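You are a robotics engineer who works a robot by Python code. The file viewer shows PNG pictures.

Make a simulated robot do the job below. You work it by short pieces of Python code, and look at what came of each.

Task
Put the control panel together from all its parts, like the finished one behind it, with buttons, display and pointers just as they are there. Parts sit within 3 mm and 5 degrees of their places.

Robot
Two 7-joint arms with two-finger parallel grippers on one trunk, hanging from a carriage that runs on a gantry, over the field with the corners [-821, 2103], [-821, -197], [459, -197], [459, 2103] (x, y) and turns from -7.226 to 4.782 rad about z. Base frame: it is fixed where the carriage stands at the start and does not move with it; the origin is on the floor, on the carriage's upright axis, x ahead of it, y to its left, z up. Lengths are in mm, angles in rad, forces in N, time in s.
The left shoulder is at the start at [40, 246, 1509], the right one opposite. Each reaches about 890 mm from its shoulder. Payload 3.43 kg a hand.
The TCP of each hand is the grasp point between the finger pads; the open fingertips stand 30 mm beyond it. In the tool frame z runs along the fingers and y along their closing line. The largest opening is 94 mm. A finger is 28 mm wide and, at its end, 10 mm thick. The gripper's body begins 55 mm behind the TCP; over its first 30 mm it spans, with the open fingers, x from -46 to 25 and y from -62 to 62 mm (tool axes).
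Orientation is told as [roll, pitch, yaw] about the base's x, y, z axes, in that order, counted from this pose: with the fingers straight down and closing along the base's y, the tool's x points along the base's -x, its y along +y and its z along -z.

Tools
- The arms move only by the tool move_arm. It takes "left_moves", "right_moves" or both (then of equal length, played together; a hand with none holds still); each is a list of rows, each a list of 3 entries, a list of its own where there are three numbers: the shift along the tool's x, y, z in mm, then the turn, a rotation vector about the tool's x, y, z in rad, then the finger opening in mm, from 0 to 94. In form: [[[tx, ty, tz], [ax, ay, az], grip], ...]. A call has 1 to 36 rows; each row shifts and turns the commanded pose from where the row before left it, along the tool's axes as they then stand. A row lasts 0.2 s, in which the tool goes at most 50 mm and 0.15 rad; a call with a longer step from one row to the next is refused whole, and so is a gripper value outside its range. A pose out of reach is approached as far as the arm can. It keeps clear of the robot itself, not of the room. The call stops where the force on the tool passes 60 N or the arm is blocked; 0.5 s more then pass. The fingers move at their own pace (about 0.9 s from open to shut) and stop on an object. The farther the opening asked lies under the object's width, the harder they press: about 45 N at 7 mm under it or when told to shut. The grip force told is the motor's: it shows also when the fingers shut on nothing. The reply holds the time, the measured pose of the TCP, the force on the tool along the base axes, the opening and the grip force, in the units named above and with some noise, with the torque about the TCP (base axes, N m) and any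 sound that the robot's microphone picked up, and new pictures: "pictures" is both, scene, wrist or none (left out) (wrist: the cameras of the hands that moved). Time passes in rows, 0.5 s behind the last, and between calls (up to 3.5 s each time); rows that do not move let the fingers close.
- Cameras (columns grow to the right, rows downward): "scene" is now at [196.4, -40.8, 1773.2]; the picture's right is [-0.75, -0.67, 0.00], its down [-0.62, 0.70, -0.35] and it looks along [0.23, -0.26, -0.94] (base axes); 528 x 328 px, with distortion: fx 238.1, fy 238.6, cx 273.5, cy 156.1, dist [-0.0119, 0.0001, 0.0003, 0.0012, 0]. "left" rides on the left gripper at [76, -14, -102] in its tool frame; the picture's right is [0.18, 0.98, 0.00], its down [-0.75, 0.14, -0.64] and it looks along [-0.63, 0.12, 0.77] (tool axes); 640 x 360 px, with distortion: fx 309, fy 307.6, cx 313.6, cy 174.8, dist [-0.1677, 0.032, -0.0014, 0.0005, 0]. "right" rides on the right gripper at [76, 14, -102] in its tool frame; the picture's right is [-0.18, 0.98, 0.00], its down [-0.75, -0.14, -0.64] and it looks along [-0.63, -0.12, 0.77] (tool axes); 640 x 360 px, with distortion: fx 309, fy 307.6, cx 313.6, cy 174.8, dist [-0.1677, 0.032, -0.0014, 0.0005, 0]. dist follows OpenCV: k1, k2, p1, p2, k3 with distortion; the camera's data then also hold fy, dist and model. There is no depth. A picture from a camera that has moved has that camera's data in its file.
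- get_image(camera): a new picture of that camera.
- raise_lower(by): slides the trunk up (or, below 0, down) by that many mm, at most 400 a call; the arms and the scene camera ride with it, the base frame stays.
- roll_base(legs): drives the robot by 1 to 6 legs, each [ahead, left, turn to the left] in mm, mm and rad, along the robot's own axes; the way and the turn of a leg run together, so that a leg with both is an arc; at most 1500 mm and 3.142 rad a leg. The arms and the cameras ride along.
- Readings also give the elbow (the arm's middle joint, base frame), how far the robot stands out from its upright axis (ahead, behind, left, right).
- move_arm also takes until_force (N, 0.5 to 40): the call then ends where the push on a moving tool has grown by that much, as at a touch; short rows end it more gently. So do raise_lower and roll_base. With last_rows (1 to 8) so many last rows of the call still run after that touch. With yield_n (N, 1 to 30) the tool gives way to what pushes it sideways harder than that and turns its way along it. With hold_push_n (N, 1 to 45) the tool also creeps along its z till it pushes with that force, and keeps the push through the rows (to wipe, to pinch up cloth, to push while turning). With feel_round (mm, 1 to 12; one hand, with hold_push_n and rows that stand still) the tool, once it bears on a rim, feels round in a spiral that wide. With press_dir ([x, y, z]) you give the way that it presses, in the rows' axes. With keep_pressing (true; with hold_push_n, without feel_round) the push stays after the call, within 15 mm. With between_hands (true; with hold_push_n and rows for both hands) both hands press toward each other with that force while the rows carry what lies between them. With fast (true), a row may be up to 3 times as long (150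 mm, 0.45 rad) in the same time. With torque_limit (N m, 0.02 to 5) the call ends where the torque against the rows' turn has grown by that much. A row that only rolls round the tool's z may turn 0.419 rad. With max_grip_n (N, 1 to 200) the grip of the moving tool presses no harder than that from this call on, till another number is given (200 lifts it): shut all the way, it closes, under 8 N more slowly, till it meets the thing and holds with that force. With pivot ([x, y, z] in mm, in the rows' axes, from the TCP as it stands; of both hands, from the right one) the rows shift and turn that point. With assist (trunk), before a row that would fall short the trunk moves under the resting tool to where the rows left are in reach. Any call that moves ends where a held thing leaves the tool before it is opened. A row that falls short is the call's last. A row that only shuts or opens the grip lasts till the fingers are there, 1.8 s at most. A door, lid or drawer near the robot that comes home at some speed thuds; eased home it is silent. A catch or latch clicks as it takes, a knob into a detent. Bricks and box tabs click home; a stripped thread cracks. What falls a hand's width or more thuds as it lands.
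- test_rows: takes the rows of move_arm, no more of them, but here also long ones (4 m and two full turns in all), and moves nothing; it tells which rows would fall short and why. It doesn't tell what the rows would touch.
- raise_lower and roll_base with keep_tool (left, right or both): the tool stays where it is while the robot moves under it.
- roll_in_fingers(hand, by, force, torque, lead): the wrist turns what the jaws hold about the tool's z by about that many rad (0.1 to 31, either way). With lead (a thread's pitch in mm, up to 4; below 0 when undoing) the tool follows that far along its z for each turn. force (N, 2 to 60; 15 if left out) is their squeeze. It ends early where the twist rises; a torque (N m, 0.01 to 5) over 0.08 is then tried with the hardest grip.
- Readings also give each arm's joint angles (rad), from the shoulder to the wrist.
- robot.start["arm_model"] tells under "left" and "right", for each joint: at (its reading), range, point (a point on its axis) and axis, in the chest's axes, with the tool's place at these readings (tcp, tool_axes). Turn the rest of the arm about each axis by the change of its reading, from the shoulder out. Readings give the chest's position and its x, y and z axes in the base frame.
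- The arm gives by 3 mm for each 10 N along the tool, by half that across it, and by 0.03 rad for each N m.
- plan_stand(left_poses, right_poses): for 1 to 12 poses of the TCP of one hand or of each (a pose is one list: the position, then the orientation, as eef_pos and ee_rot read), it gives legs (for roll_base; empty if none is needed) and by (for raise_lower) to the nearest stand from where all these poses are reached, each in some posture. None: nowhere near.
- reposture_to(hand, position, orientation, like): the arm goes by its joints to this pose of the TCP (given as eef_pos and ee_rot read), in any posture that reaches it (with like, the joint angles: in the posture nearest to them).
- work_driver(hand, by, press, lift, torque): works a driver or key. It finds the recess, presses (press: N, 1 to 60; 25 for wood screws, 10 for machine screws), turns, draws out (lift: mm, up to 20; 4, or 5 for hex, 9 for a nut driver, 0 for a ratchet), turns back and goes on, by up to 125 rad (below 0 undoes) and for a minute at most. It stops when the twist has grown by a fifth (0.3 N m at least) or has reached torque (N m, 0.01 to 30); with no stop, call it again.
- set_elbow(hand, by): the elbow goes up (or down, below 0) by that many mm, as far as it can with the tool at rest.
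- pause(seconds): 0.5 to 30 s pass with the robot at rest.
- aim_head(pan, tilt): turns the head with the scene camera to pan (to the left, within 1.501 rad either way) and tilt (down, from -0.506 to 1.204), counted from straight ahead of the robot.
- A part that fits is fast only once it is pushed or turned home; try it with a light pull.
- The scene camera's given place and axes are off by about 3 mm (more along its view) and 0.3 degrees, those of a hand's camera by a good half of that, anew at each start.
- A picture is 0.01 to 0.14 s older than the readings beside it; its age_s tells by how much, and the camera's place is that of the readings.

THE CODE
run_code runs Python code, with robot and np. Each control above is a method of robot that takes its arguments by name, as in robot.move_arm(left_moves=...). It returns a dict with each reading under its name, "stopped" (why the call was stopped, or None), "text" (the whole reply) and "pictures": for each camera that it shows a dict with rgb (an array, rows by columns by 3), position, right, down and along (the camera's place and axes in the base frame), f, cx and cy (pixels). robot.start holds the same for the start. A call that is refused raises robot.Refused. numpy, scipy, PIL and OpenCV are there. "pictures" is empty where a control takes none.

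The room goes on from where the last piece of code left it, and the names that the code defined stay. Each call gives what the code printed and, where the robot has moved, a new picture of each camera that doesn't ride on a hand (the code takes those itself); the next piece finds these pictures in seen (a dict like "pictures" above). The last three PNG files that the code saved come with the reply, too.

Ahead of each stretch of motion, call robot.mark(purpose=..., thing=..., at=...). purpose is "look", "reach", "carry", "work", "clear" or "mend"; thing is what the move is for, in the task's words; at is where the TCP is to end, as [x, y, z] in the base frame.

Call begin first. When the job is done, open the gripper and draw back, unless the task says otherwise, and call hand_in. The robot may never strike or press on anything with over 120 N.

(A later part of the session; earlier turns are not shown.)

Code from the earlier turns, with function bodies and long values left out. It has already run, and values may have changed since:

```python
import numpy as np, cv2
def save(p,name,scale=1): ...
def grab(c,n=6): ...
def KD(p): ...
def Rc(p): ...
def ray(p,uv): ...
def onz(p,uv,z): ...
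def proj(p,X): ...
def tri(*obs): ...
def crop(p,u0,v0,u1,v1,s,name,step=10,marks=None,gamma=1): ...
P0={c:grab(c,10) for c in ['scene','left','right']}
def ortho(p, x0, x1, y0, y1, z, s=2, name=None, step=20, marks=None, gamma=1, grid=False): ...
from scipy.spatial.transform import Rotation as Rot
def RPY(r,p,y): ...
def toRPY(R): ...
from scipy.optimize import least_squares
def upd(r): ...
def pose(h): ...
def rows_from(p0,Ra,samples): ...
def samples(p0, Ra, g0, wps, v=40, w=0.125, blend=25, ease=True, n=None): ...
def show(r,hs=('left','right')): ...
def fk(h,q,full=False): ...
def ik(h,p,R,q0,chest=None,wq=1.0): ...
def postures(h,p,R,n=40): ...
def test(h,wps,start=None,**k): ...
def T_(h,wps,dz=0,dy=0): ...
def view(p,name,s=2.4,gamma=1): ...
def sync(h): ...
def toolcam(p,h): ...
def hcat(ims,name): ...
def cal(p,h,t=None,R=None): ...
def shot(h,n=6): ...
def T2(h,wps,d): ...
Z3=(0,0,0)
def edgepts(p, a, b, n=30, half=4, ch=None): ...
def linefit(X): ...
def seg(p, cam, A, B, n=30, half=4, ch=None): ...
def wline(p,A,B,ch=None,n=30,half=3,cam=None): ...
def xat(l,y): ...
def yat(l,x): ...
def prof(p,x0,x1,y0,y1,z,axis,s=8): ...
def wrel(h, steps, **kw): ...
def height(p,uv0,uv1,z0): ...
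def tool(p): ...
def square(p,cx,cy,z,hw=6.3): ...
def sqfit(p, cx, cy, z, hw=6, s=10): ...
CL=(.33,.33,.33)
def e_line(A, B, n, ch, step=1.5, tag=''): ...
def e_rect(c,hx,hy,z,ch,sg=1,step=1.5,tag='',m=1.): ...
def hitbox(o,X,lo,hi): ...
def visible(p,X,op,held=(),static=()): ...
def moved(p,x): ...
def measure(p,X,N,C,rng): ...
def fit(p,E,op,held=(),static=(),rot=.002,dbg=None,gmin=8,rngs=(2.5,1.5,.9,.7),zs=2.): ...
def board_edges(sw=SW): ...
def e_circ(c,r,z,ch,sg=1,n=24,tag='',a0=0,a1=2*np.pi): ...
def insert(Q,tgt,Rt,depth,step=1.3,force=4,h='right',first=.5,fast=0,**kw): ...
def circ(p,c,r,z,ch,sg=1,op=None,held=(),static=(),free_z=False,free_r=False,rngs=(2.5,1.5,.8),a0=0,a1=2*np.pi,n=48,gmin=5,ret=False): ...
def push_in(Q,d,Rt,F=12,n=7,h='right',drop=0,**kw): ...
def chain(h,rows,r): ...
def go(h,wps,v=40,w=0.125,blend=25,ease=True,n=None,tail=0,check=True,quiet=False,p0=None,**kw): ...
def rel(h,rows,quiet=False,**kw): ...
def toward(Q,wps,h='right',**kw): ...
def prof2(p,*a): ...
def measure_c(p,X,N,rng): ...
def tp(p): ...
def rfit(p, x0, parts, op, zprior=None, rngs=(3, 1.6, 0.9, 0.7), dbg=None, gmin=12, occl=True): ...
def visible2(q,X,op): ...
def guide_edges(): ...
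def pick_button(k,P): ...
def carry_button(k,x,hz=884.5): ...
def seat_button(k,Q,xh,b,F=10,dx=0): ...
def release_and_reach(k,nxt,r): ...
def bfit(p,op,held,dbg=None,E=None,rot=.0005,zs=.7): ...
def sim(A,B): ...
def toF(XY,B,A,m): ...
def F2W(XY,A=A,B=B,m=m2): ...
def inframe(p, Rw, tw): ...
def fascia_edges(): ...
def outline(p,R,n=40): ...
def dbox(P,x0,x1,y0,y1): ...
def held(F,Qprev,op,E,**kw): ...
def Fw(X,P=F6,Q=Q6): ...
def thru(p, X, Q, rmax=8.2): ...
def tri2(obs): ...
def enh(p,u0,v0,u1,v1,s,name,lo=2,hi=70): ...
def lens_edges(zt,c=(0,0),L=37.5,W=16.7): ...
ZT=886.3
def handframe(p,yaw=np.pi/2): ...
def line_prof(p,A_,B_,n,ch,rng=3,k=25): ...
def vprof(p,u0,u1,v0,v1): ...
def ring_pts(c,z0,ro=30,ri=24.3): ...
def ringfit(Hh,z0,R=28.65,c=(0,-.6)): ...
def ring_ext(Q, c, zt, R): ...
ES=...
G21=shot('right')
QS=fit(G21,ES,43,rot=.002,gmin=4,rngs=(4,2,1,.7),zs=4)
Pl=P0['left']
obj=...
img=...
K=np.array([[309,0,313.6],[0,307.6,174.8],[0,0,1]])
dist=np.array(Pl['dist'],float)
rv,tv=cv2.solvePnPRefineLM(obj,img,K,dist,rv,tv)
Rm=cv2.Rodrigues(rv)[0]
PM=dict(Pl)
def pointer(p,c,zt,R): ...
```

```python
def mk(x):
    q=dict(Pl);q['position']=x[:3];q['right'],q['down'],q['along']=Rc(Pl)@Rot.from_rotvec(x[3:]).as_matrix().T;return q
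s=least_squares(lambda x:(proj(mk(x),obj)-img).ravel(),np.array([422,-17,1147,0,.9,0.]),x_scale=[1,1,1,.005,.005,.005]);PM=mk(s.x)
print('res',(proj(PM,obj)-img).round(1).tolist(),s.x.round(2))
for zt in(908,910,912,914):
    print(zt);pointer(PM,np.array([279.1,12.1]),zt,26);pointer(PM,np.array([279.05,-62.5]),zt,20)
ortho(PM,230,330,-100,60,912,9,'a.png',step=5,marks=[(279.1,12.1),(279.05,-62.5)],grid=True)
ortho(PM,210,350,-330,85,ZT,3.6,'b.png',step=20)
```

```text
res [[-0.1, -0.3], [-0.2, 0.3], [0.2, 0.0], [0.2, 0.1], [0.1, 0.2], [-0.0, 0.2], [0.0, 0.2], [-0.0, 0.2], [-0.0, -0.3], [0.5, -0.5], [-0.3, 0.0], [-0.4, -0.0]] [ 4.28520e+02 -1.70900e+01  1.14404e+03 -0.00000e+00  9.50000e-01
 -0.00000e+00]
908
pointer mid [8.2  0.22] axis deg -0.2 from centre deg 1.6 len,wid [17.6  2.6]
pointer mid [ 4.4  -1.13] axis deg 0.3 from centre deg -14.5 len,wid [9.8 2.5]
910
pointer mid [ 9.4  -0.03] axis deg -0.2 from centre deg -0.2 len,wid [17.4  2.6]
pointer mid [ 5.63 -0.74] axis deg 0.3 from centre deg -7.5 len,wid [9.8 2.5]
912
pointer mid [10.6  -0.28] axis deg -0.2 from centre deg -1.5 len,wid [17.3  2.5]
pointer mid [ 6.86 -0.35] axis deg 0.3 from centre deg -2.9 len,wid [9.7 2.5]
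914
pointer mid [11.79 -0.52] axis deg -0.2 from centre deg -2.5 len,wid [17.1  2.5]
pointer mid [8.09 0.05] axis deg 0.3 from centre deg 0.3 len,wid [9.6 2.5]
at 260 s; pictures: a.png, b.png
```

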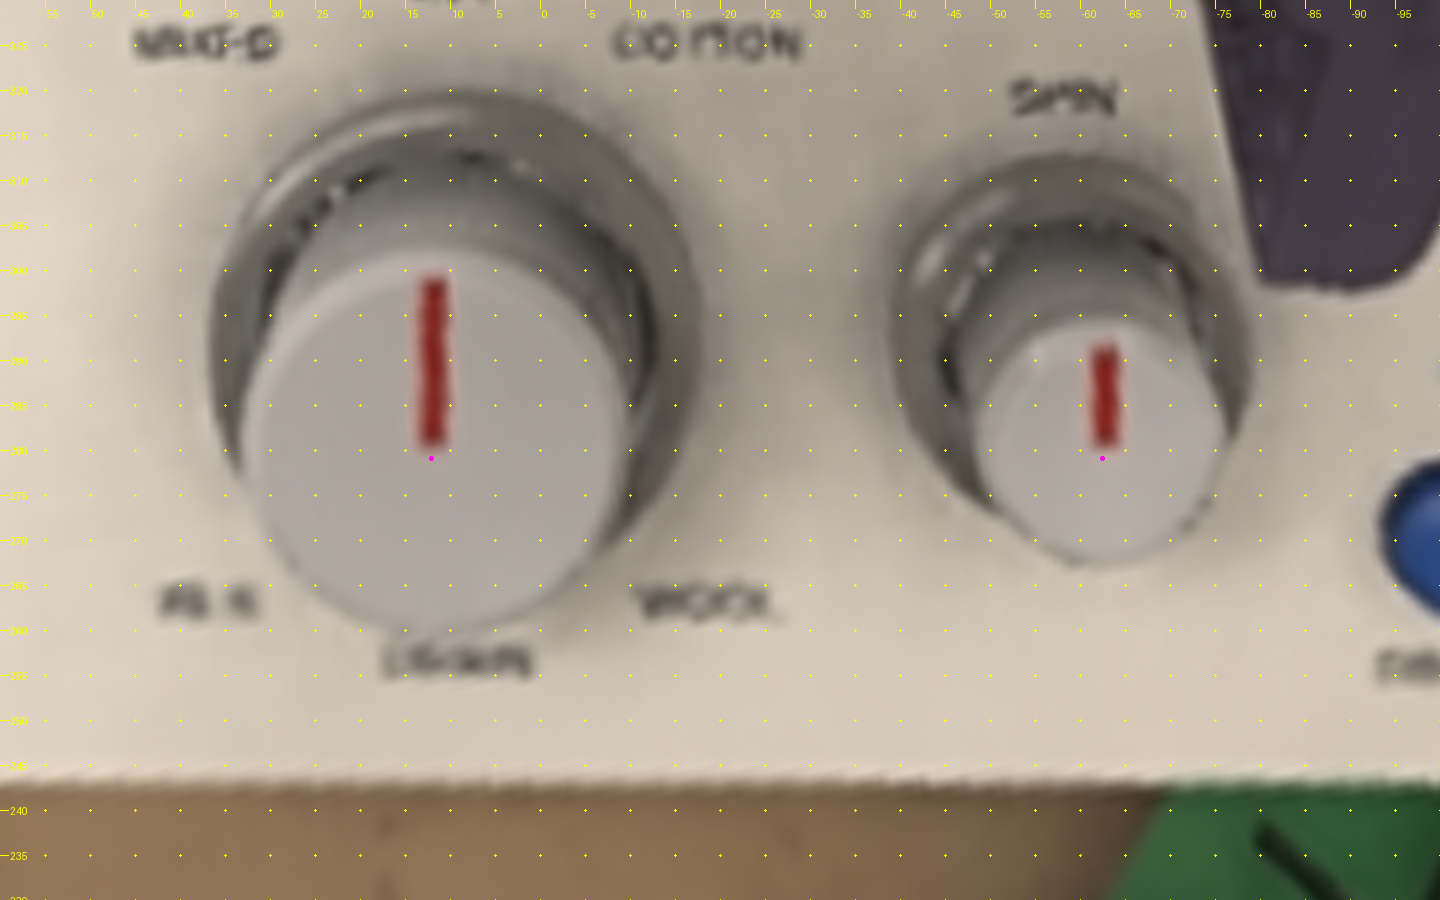

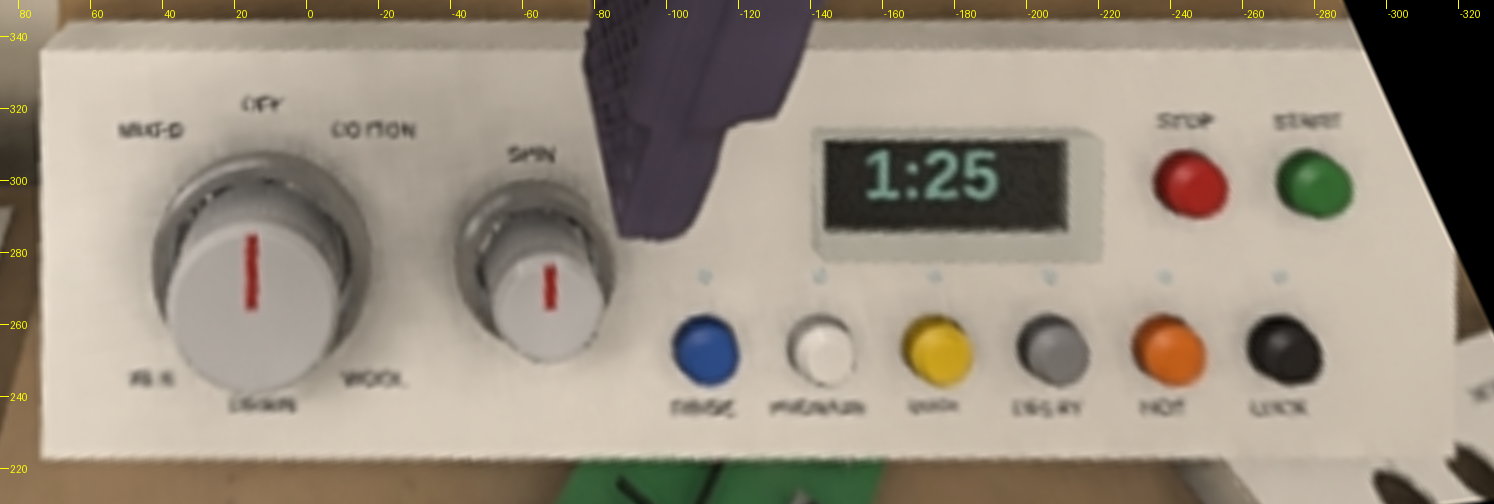

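```python
robot.mark(purpose='clear',thing='small ring',at=[279,-64,950])
r=rel('right',[(Z3,Z3,54)],quiet=True)
G22=shot('right');QS=fit(G22,ES,54,rot=.002,gmin=4,rngs=(4,2,1,.7),zs=4);ring_ext(QS,(279.05,-62.55),893.3,20.65)
assert r['right_opening']>51
p0=pose('right')[0]
robot.mark(purpose='reach',thing='small knob',at=[390,-545,887])
r=go('right',[((p0[0],p0[1],944),None,54),((284,-90,960),RPY(0,0,1.65),54),((325,-270,960),RPY(0,0,2.5),54),((388,-535,940),RPY(0,0,3.7),42),((390,-545,909),None,None)],v=40,w=.135,blend=14,tail=1)
K1=shot('right')
crop(K1,170,0,470,215,5,'a.png',step=20,gamma=1.2)
ortho(K1,365,415,-570,-520,868.8,20,'b.png',step=2,gamma=1.5)
LH=shot('left',10);crop(LH,260,102,335,178,14,'c.png',step=5,gamma=.8)
```

```text
fit dt [ 0.6  -0.93 -0.84] dr [-0.0003 -0.0009 -0.0008] n 83 med 0.11 TCP [279.5  -64.13 919.26]
far  10.6:134 11.0:136 11.4:125 11.8:89 12.2:61 12.6:61 13.0:65 13.4:68 13.8:70 14.2:72 14.6:73 15.0:73 15.4:80 15.8:92 16.2:101 16.6:106 17.0:127 17.4:168 17.8:214 18.2:242 18.6:245 19.0:243 19.4:242 19.8:242 20.2:237 20.6:217 21.0:195 21.4:194 21.8:201 22.2:203 22.6:204 23.0:203 23.4:203 23.8:203 24.2:204 24.6:205
near 10.6:64 11.0:73 11.4:74 11.8:73 12.2:74 12.6:74 13.0:76 13.4:76 13.8:76 14.2:77 14.6:77 15.0:77 15.4:77 15.8:77 16.2:70 16.6:70 17.0:71 17.4:57 17.8:52 18.2:53 18.6:53 19.0:53 19.4:50 19.8:51 20.2:88 20.6:119 21.0:124 21.4:124 21.8:127 22.2:112 22.6:81 23.0:65 23.4:65 23.8:65 24.2:59 24.6:50
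t=265.5 stopped=None
 right p=[393.1, -543.0, 910.7] rpy=[-0.003, -0.001, -2.58] F=[-0.4, -1.2, -0.4] M=[-0.04, 0.01, 0.0] open=41.8 gf=0.1 q=[1.14, 0.98, -2.14, 1.21, -0.62, 0.06, -1.8]
 | right joints allow a turn about the tool's z of: [6.283, -1.396]
 rows 21 err [3.1 2.  1.7]
at 265 s; pictures: scene, a.png, b.png, c.png
```

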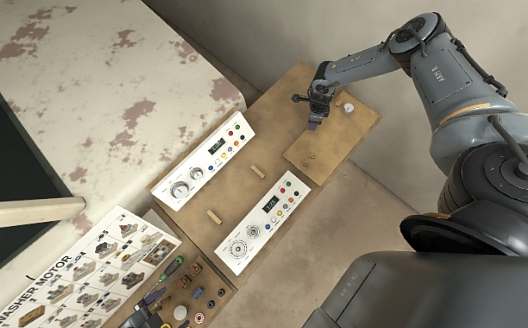

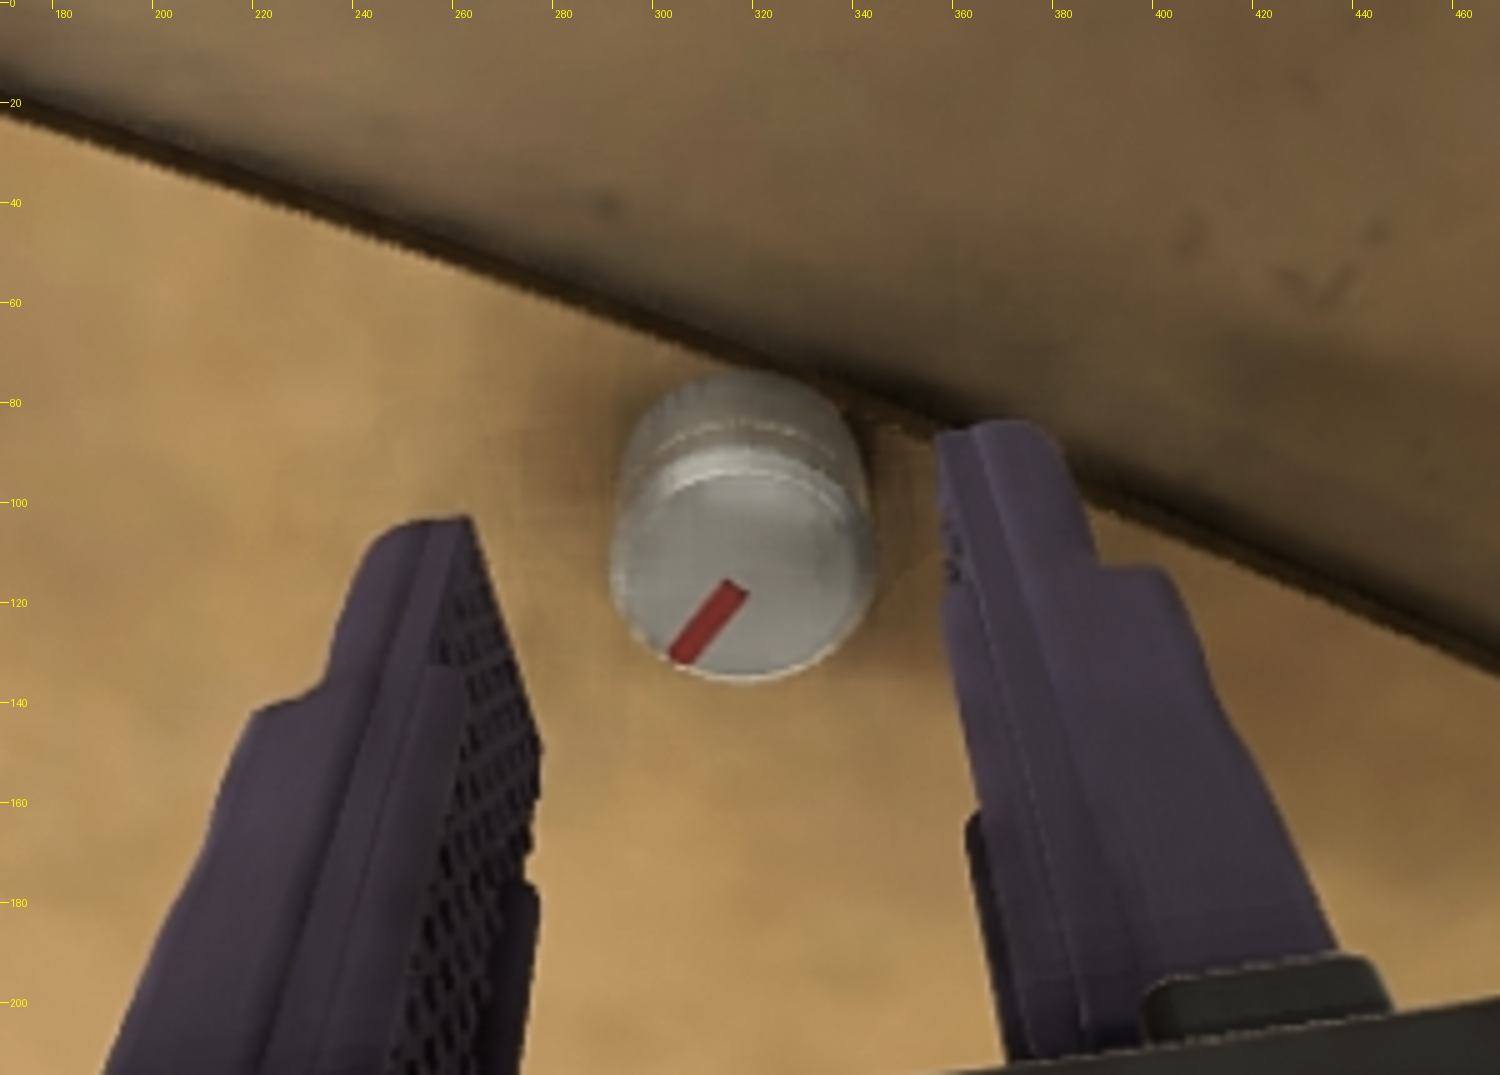

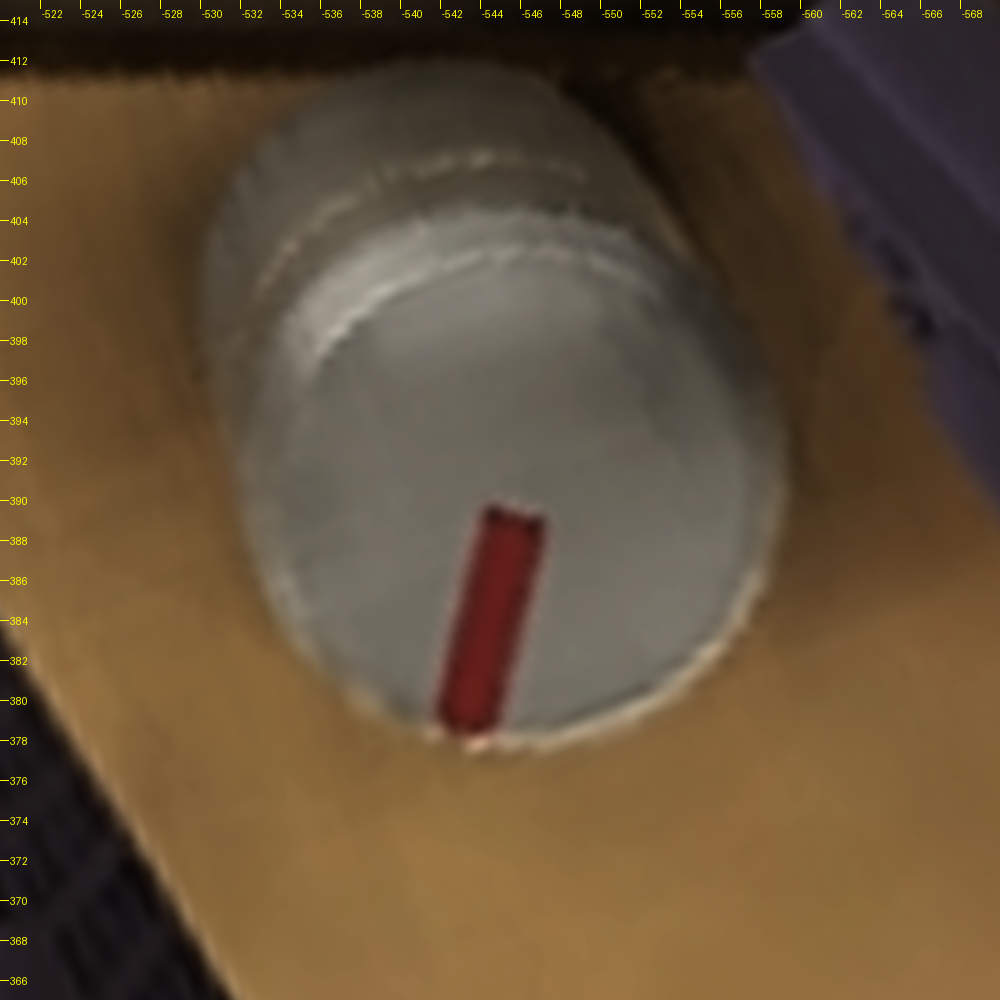

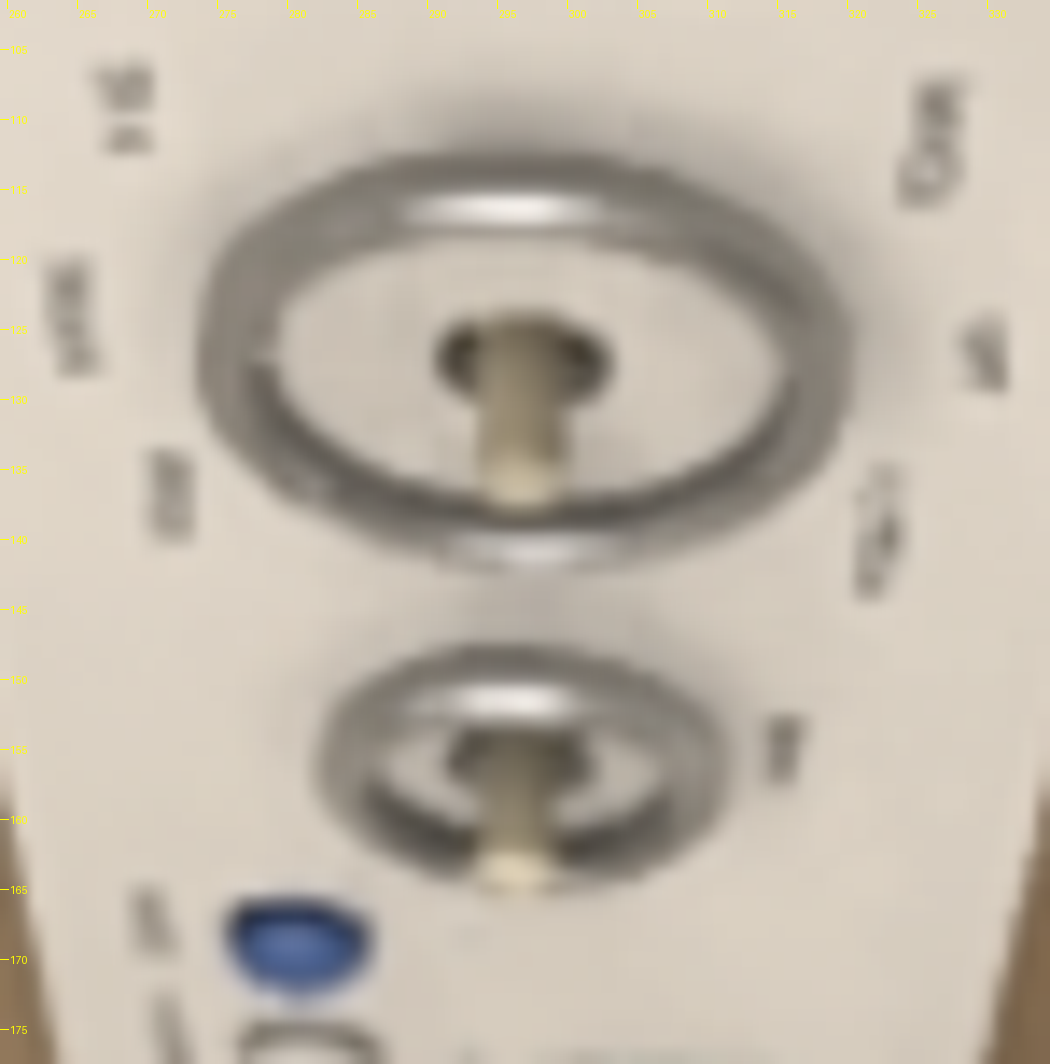

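```python
pointer(K1,np.array([390.3,-545.7]),868.8,13.5)
r=toward(K1,[((390.4,-545.7,899),RPY(0,0,3.7),42),((390.4,-545.7,887.5),None,38)],v=10,blend=2,quiet=True)
r=rel('right',[(Z3,Z3,20)])
K2=shot('right');HK=handframe(K2)
crop(K2,250,70,390,190,10,'a.png',step=10,gamma=1)
ortho(HK,-22,22,-32,22,-18.7,22,'b.png',step=2,gamma=1)
```

```text
pointer mid [-6.61  0.25] axis deg 126.2 from centre deg 177.9 len,wid [23.3 15.2]
t=268.4 stopped=None
 right p=[390.7, -545.5, 886.6] rpy=[0.003, -0.002, -2.581] F=[0.8, -0.4, -0.3] M=[0.02, -0.02, 0.0] open=26.6 gf=44.5 q=[1.08, 0.94, -2.14, 1.13, -0.57, 0.08, -1.8]
 | right joints allow a turn about the tool's z of: [6.283, -1.396]
at 268 s; pictures: scene, a.png, b.png
```

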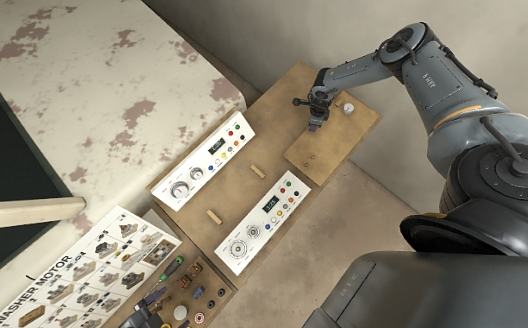

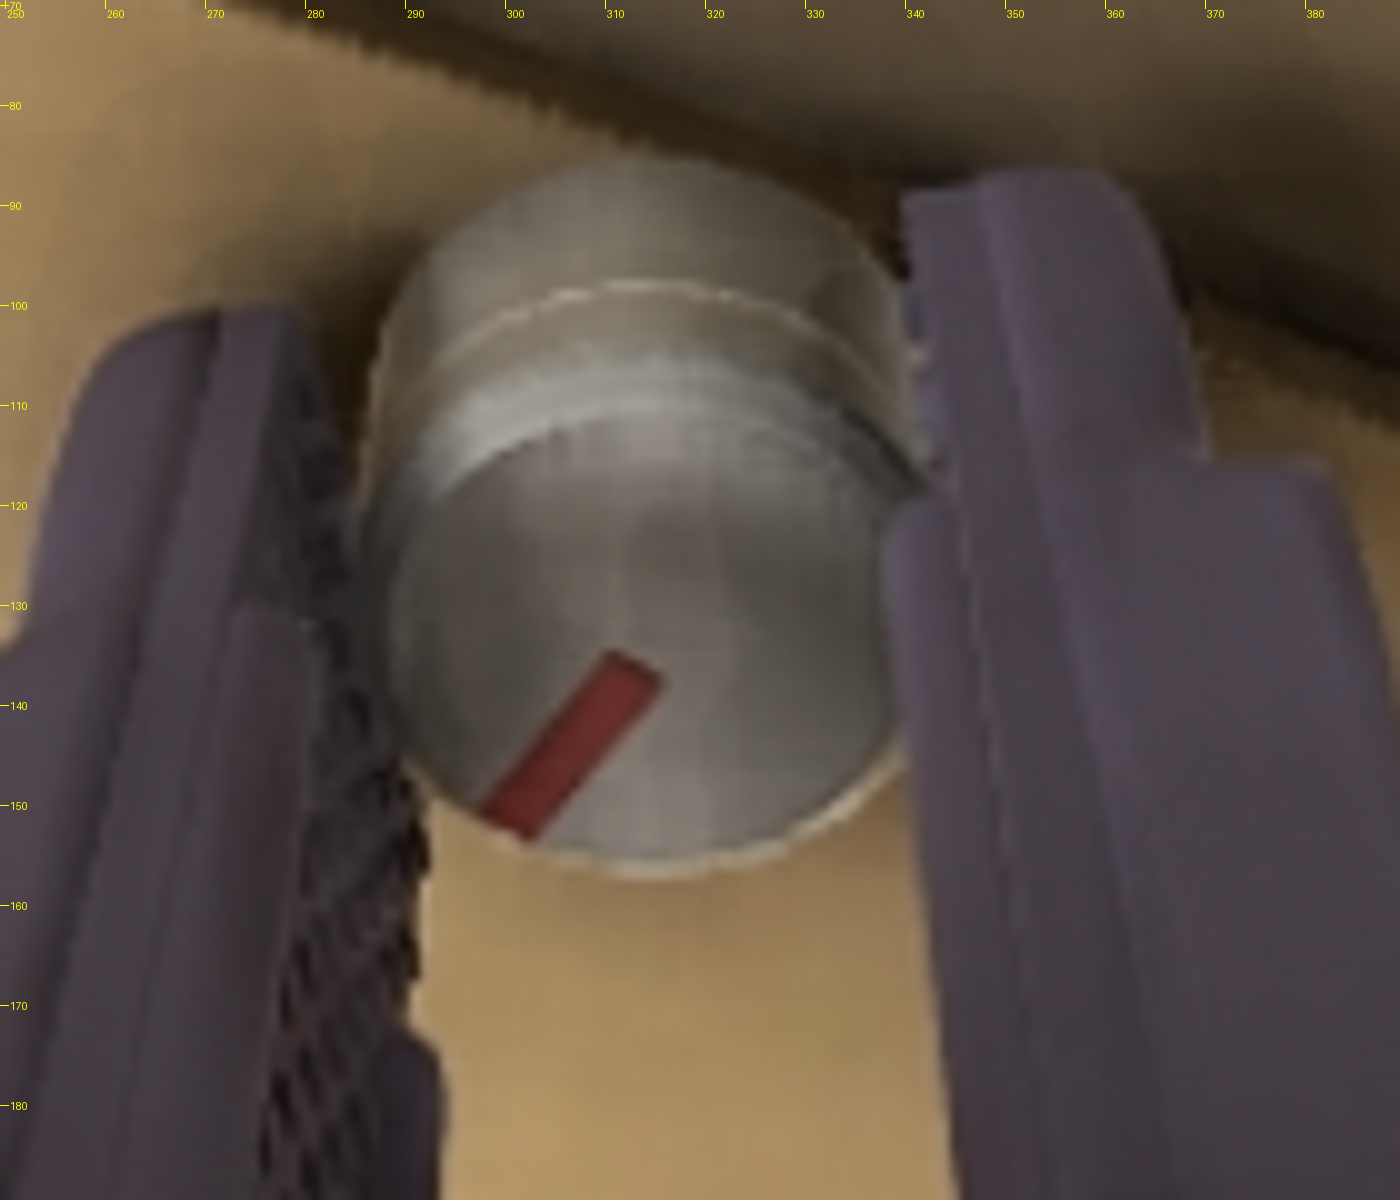

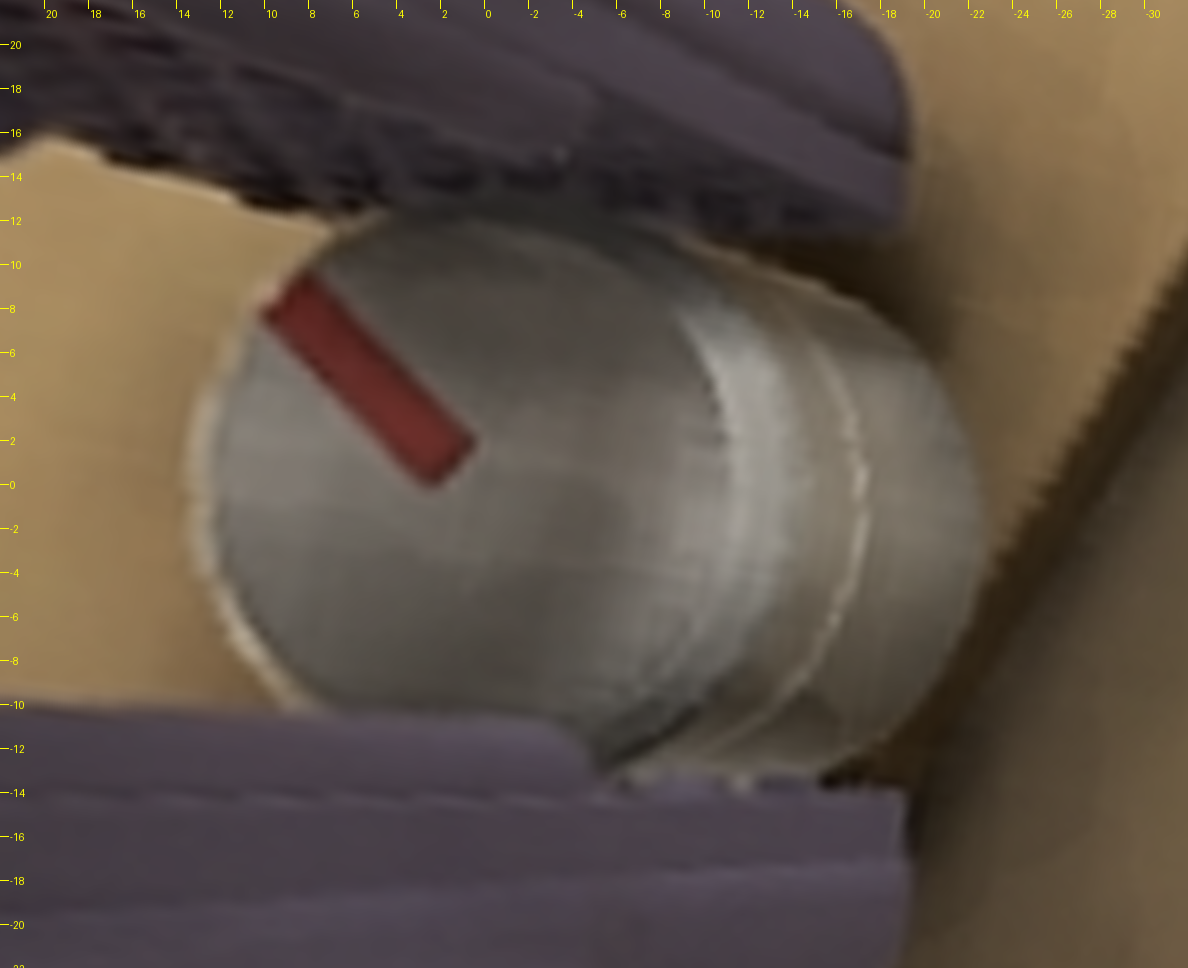

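```python
def pointer(p,c,zt,R):
    c=np.array(c,float);o=ortho(p,c[0]-R,c[0]+R,c[1]-R,c[1]+R,zt,10).astype(float)
    n=o.shape[0];X,Y=np.meshgrid(c[0]+R-(np.arange(n)+.5)/10,c[1]+R-(np.arange(o.shape[1])+.5)/10,indexing='ij')
    q=1-o[...,1]/(o[...,0]+3);red=np.clip((q-.33)/.1,0,1)*(np.hypot(X-c[0],Y-c[1])<R)*(o[...,0]>45)
    from scipy.ndimage import label
    lb,nl=label(red>0);red*=lb==np.argmax(np.bincount(lb.ravel())[1:])+1
    w=red/red.sum();m_=np.array([(w*X).sum(),(w*Y).sum()]);D=np.stack([X-m_[0],Y-m_[1]],-1).reshape(-1,2)
    ev,V=np.linalg.eigh((D*w.reshape(-1,1)).T@D);u=V[:,1]*np.sign(V[:,1]@(m_-c[:2]))
    print('pointer mid',(m_-c[:2]).round(2),'axis deg',np.degrees(np.arctan2(u[1],u[0])).round(1),'len,wid',np.sqrt(12*ev[::-1]).round(1))
    return m_,np.arctan2(u[1],u[0])
_,a1=pointer(K1,(390.3,-545.7),868.8,14)
_,aK=pointer(HK,(0,.5),-18.2,14)
yK=np.pi/2-aK;print('final yaw',yK,'from world',3.7-a1)
robot.mark(purpose='carry',thing='small knob',at=[279,-62.5,928.5])
p0=pose('right')[0]
r=go('right',[((p0[0],p0[1],915),None,None),((375,-480,962),RPY(0,0,3.2),None),((325,-280,970),RPY(0,0,2.0),None),((281,-75,970),RPY(0,0,yK),None),((279,-62.5,962),None,None),((279,-62.5,950),None,None)],v=36,w=.135,blend=10,tail=1)
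K3=shot('right');LJ=shot('left',10)
crop(K3,120,0,520,215,4,'a.png',step=20,gamma=1)
crop(LJ,270,135,325,195,18,'b.png',step=5,gamma=.8)
```

```text
pointer mid [-6.44  1.22] axis deg 166.0 len,wid [10.7  2.7]
pointer mid [4.72 4.46] axis deg 43.8 len,wid [10.9  2.9]
final yaw 0.807118982579681 from world 0.802010676167574
t=273.8 stopped=None
 right p=[279.8, -65.4, 950.6] rpy=[-0.001, 0.001, 0.81] F=[0.3, -0.3, 0.4] M=[-0.01, 0.0, -0.01] open=26.6 gf=44.9 q=[0.93, 0.26, -1.8, 1.66, -1.21, -0.65, 2.11]
 | right joints allow a turn about the tool's z of: [1.047, -5.585]
 rows 26 err [ 0.8 -2.9  0.6]
at 274 s; pictures: scene, a.png, b.png
```

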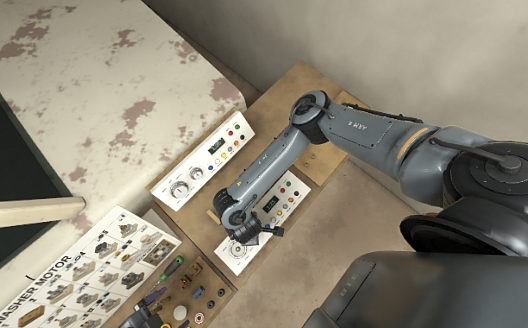

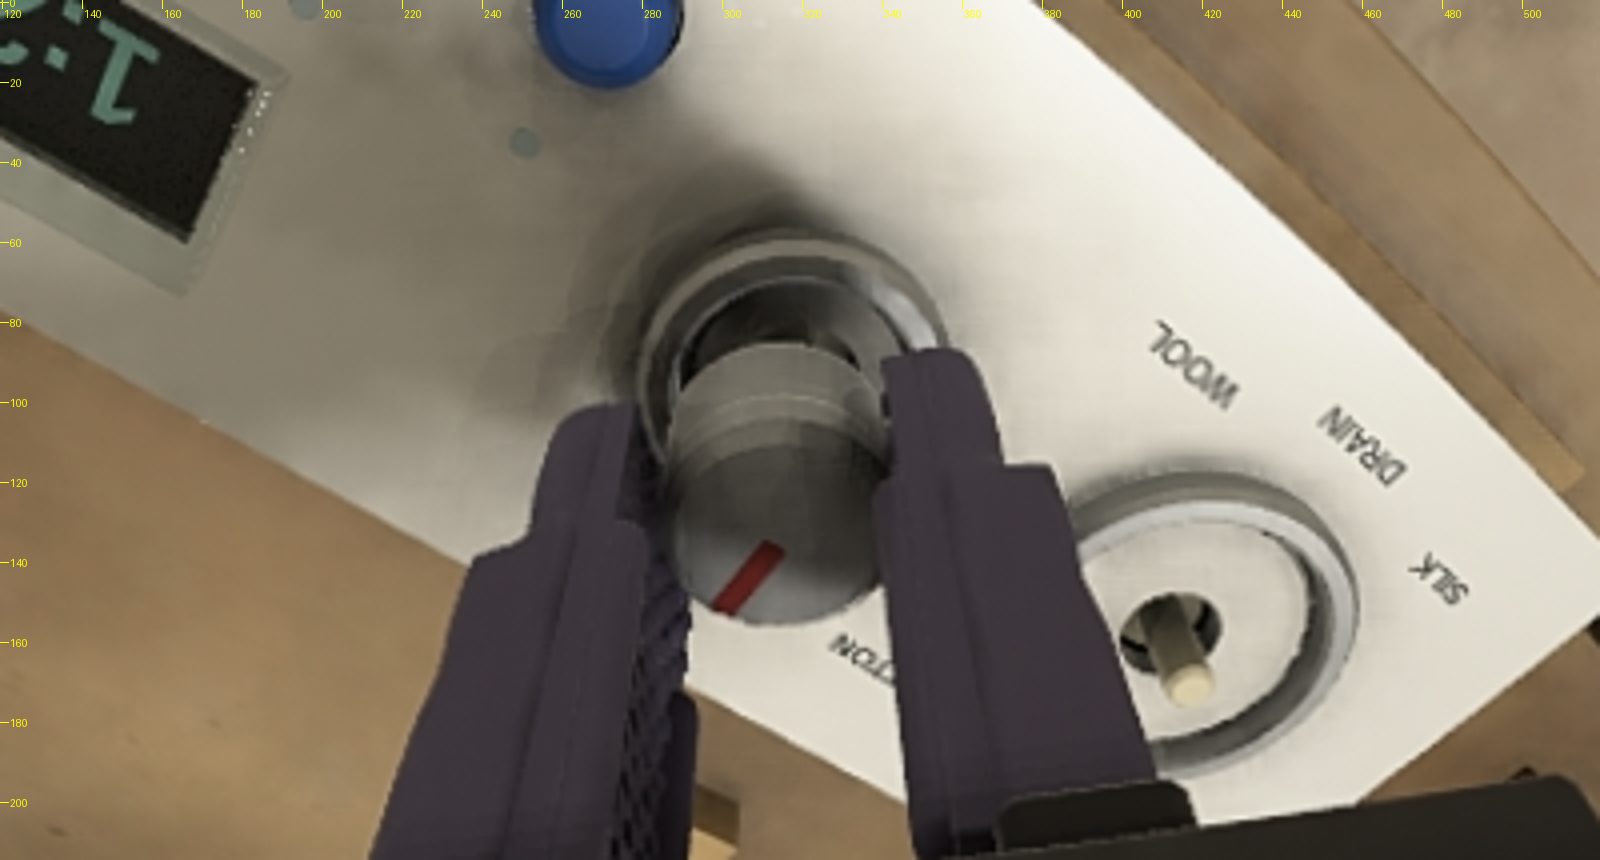

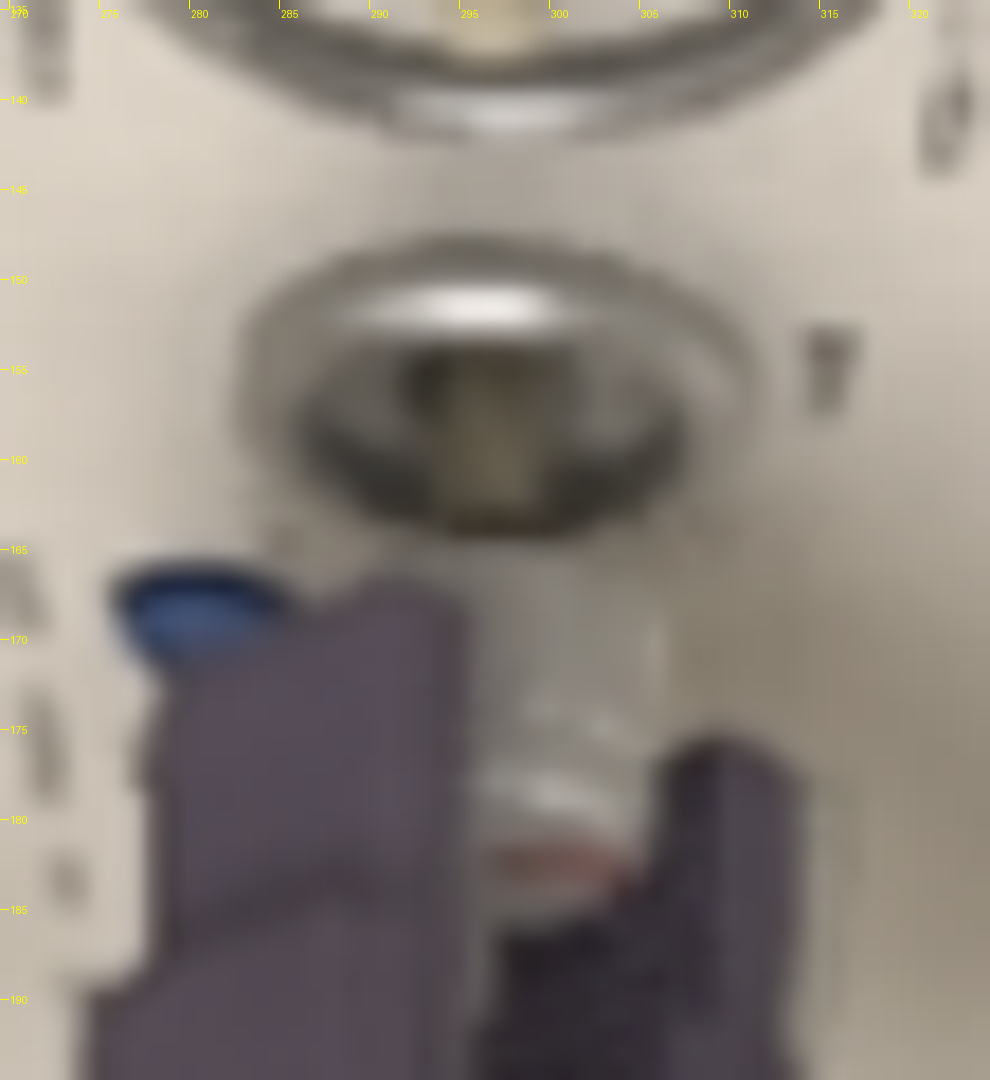

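```python
EA=e_line((222,-130,ZT),(222,70,ZT),(1,0,0),(0,0,1),step=2,tag='front')+e_line((336,-200,ZT),(336,70,ZT),(-1,0,0),(0,0,1),step=2,tag='back')+e_line((226,73.8,ZT),(332,73.8,ZT),(0,-1,0),(0,0,1),step=2,tag='end')
EA+=e_circ((273,-110.6),2,ZT,(2,0,-1),sg=-1,n=20,tag='dot')+e_line((286,-143.8,ZT),(310,-143.8,ZT),(0,1,0),CL,tag='y1')
EA1=EA+e_circ((279.1,12.1),8.5,888.8,CL,sg=-1,n=24,tag='hole',a0=np.pi*.75,a1=np.pi*2.1)
QK=fit(K3,EA1,27,held=[((-15,-15,16),(15,15,40))],rot=.004,gmin=4,rngs=(4,2,1,.7),zs=4,dbg='a.png')
print('rot err',Rot.from_matrix(RPY(0,0,yK)@QK['R'].T).as_rotvec().round(4))
HK3=handframe(K3)
ortho(HK3,-22,22,-32,22,-18.7,22,'b.png',step=2,gamma=.6)
for nm,A_,B_,n,o in [('far',(-2,13,-18.7),(2,13,-18.7),(0,1,0),13),('near',(-3,-17,-18.7),(1,-17,-18.7),(0,1,0),-17)]:
  for Hh in(HK,HK3):
    s,v=line_prof(Hh,A_,B_,n,CL,rng=7 if nm=='near' else 2.4,k=7);print(nm,' '.join(f'{a+o:.1f}:{b:.0f}' for a,b in zip(s[::3],v[::3])))
pointer(QK,QK['t'][:2],QK['t'][2]-18,14)
print('ring',end=' ');circ(QK,(279.05,-62.55),20.5,893.3,CL,sg=-1,free_r=True,a0=2.9,a1=5.2)
```

```text
fit dt [-0.22  0.16 -1.22] dr [-0.0038 -0.0038 -0.0018] n 208 med 0.06 TCP [279.58 -65.24 949.38]
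    {'back': (-0.01, 74), 'dot': (-0.0, 20), 'end': (0.02, 27), 'front': (0.0, 68), 'hole': (0.02, 3), 'y1': (0.04, 16)}
rot err [ 0.0053  0.0038 -0.0011]
far 10.6:117 10.9:118 11.2:118 11.5:116 11.8:112 12.1:116 12.4:127 12.7:136 13.0:138 13.3:130 13.6:118 13.9:110 14.2:110 14.5:111 14.8:112 15.1:112 15.4:113
far 10.6:116 10.9:116 11.2:116 11.5:114 11.8:111 12.1:119 12.4:139 12.7:164 13.0:187 13.3:201 13.6:205 13.9:203 14.2:202 14.5:202 14.8:202 15.1:203 15.4:203
near -24.0:73 -23.7:76 -23.4:77 -23.1:79 -22.8:82 -22.5:87 -22.2:92 -21.9:96 -21.6:98 -21.3:99 -21.0:101 -20.7:103 -20.4:105 -20.1:106 -19.8:107 -19.5:109 -19.2:110 -18.9:112 -18.6:111 -18.3:110 -18.0:110 -17.7:109 -17.4:123 -17.1:138 -16.8:128 -16.5:117 -16.2:116 -15.9:117 -15.6:118 -15.3:117 -15.0:120 -14.7:124 -14.4:125 -14.1:128 -13.8:133 -13.5:139 -13.2:144 -12.9:144 -12.6:143 -12.3:144 -12.0:148 -11.7:152 -11.4:150 -11.1:141 -10.8:135 -10.5:133 -10.2:132
near -24.0:34 -23.7:33 -23.4:31 -23.1:39 -22.8:67 -22.5:100 -22.2:108 -21.9:103 -21.6:102 -21.3:103 -21.0:104 -20.7:104 -20.4:105 -20.1:106 -19.8:106 -19.5:106 -19.2:106 -18.9:107 -18.6:108 -18.3:108 -18.0:108 -17.7:107 -17.4:109 -17.1:116 -16.8:119 -16.5:115 -16.2:110 -15.9:110 -15.6:110 -15.3:111 -15.0:112 -14.7:110 -14.4:102 -14.1:95 -13.8:92 -13.5:93 -13.2:94 -12.9:94 -12.6:93 -12.3:94 -12.0:95 -11.7:93 -11.4:87 -11.1:75 -10.8:68 -10.5:68 -10.2:69
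pointer mid [6.84 0.18] axis deg 0.2 len,wid [10.8  2.9]
ring circ [280.29 -60.34 893.3   22.68] n 41 med 0.21
at 274 s; pictures: a.png, b.png
```

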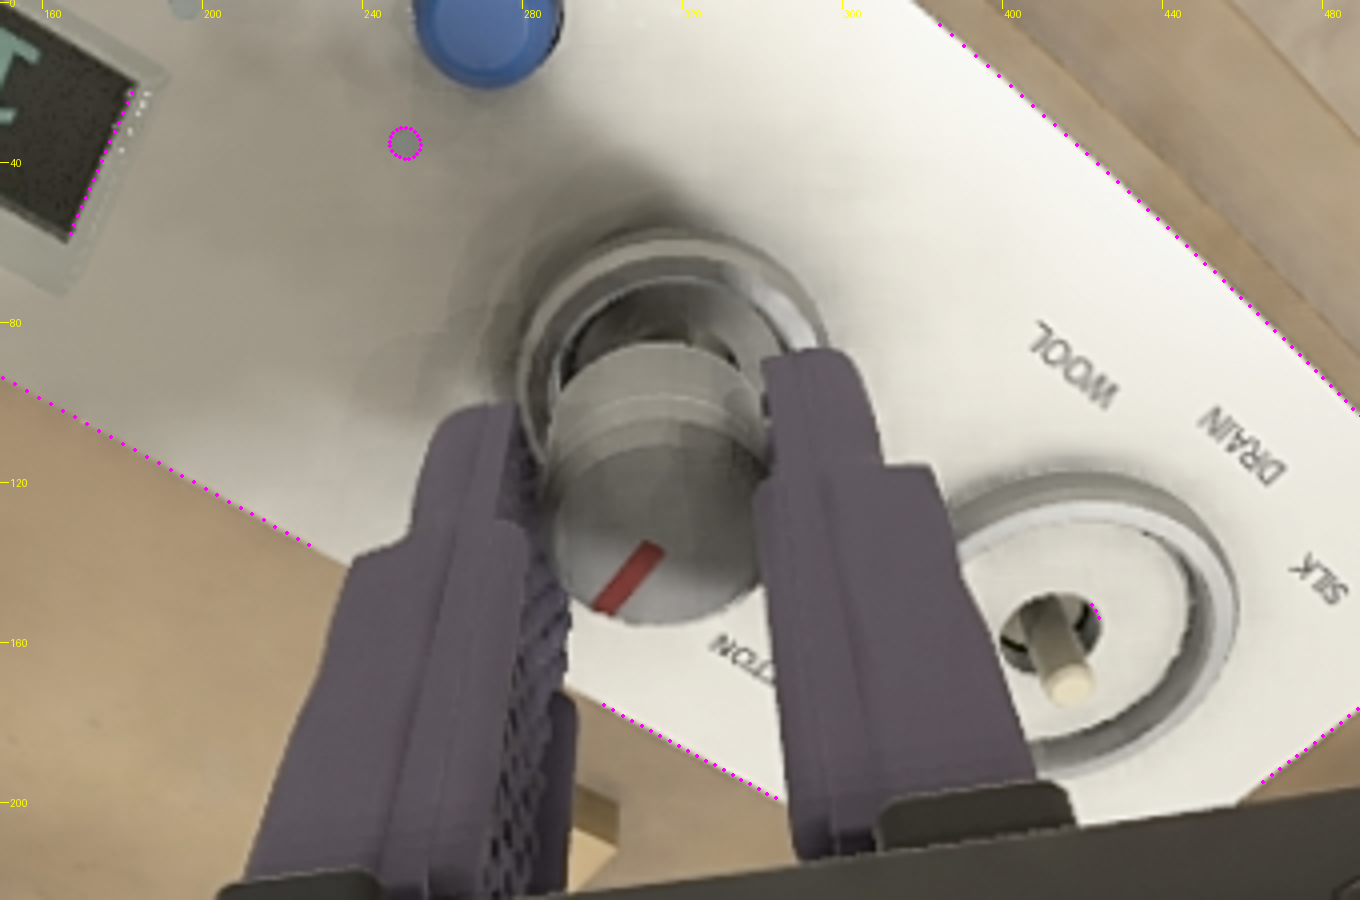

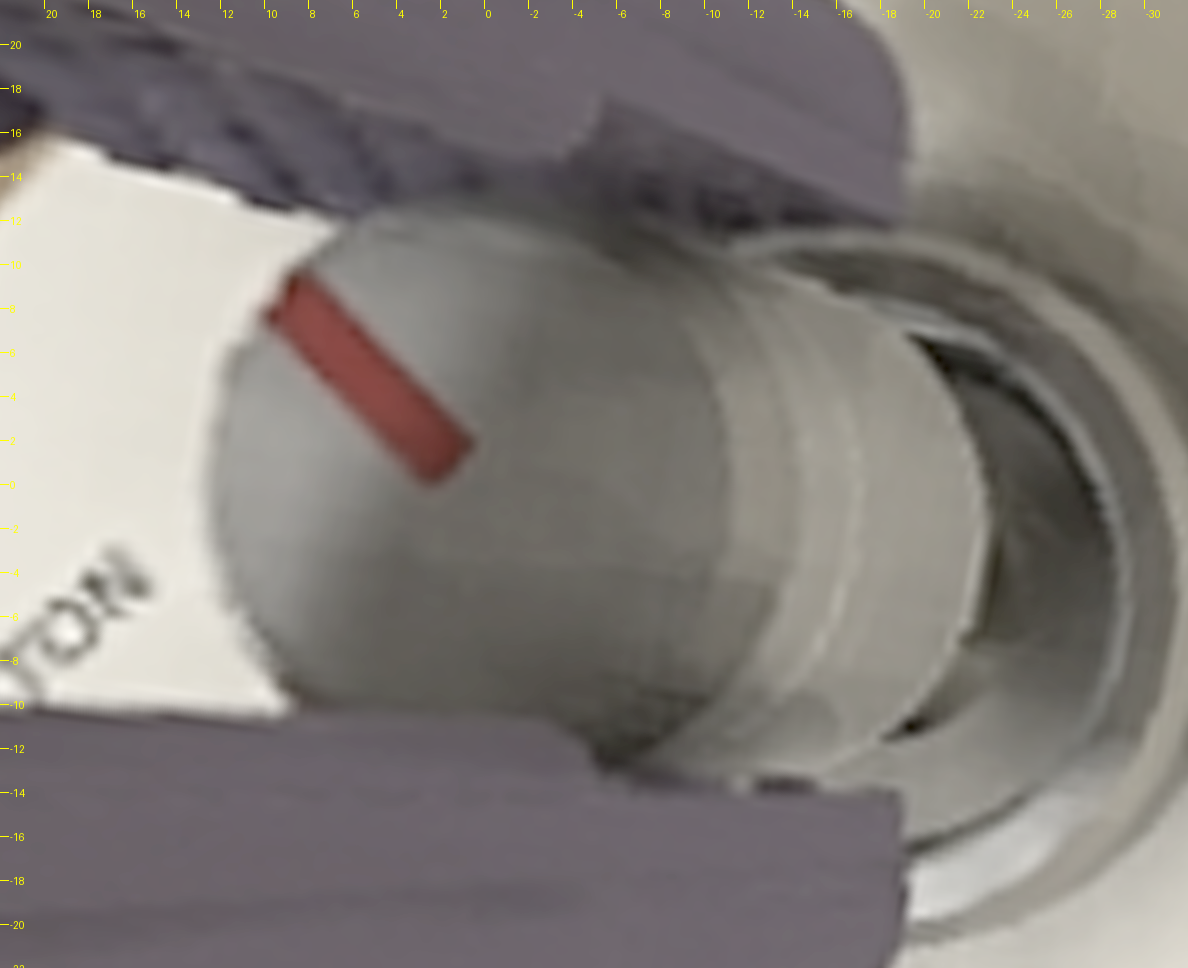

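```python
Rt=RPY(0,0,yK);kb=np.array([-.7,0,40.])
print('knob bottom now',(QK['t']+QK['R']@kb).round(2))
tgt=np.array([279.0,-62.55])-(Rt@kb)[:2];d=tgt-QK['t'][:2];w=Rot.from_matrix(Rt@QK['R'].T).as_rotvec()*[.6,.6,0];print(tgt,d)
r=wrel('right',[((d[0]*.95,d[1]*.95,-1.5),w,20),((0,0,-2),Z3,20),((0,0,-1),Z3,20)])
K4=shot('right');QK=fit(K4,EA1,27,held=[((-15,-15,16),(15,15,40))],rot=.004,gmin=4,rngs=(4,2,1,.7),zs=4)
print('knob bottom now',(QK['t']+QK['R']@kb).round(2))
LK=shot('left',10);crop(LK,270,135,325,195,18,'b.png',step=5,gamma=.8)
```

```text
knob bottom now [280.21 -64.94 909.38]
[278.51589242 -63.0556084 ] [-1.06171202  2.18067603]
t=274.5 stopped=None
 right p=[278.1, -62.7, 945.4] rpy=[-0.001, 0.001, 0.813] F=[-0.4, 0.7, -0.5] M=[0.02, -0.01, 0.02] open=26.6 gf=44.8 q=[0.92, 0.26, -1.81, 1.65, -1.2, -0.66, 2.1]
 | right joints allow a turn about the tool's z of: [1.047, -5.585]
fit dt [-0.25 -0.73 -0.33] dr [-0.0037 -0.0036 -0.0032] n 203 med 0.06 TCP [277.85 -63.43 945.07]
knob bottom now [278.48 -63.13 905.07]
at 275 s; pictures: scene, b.png
```

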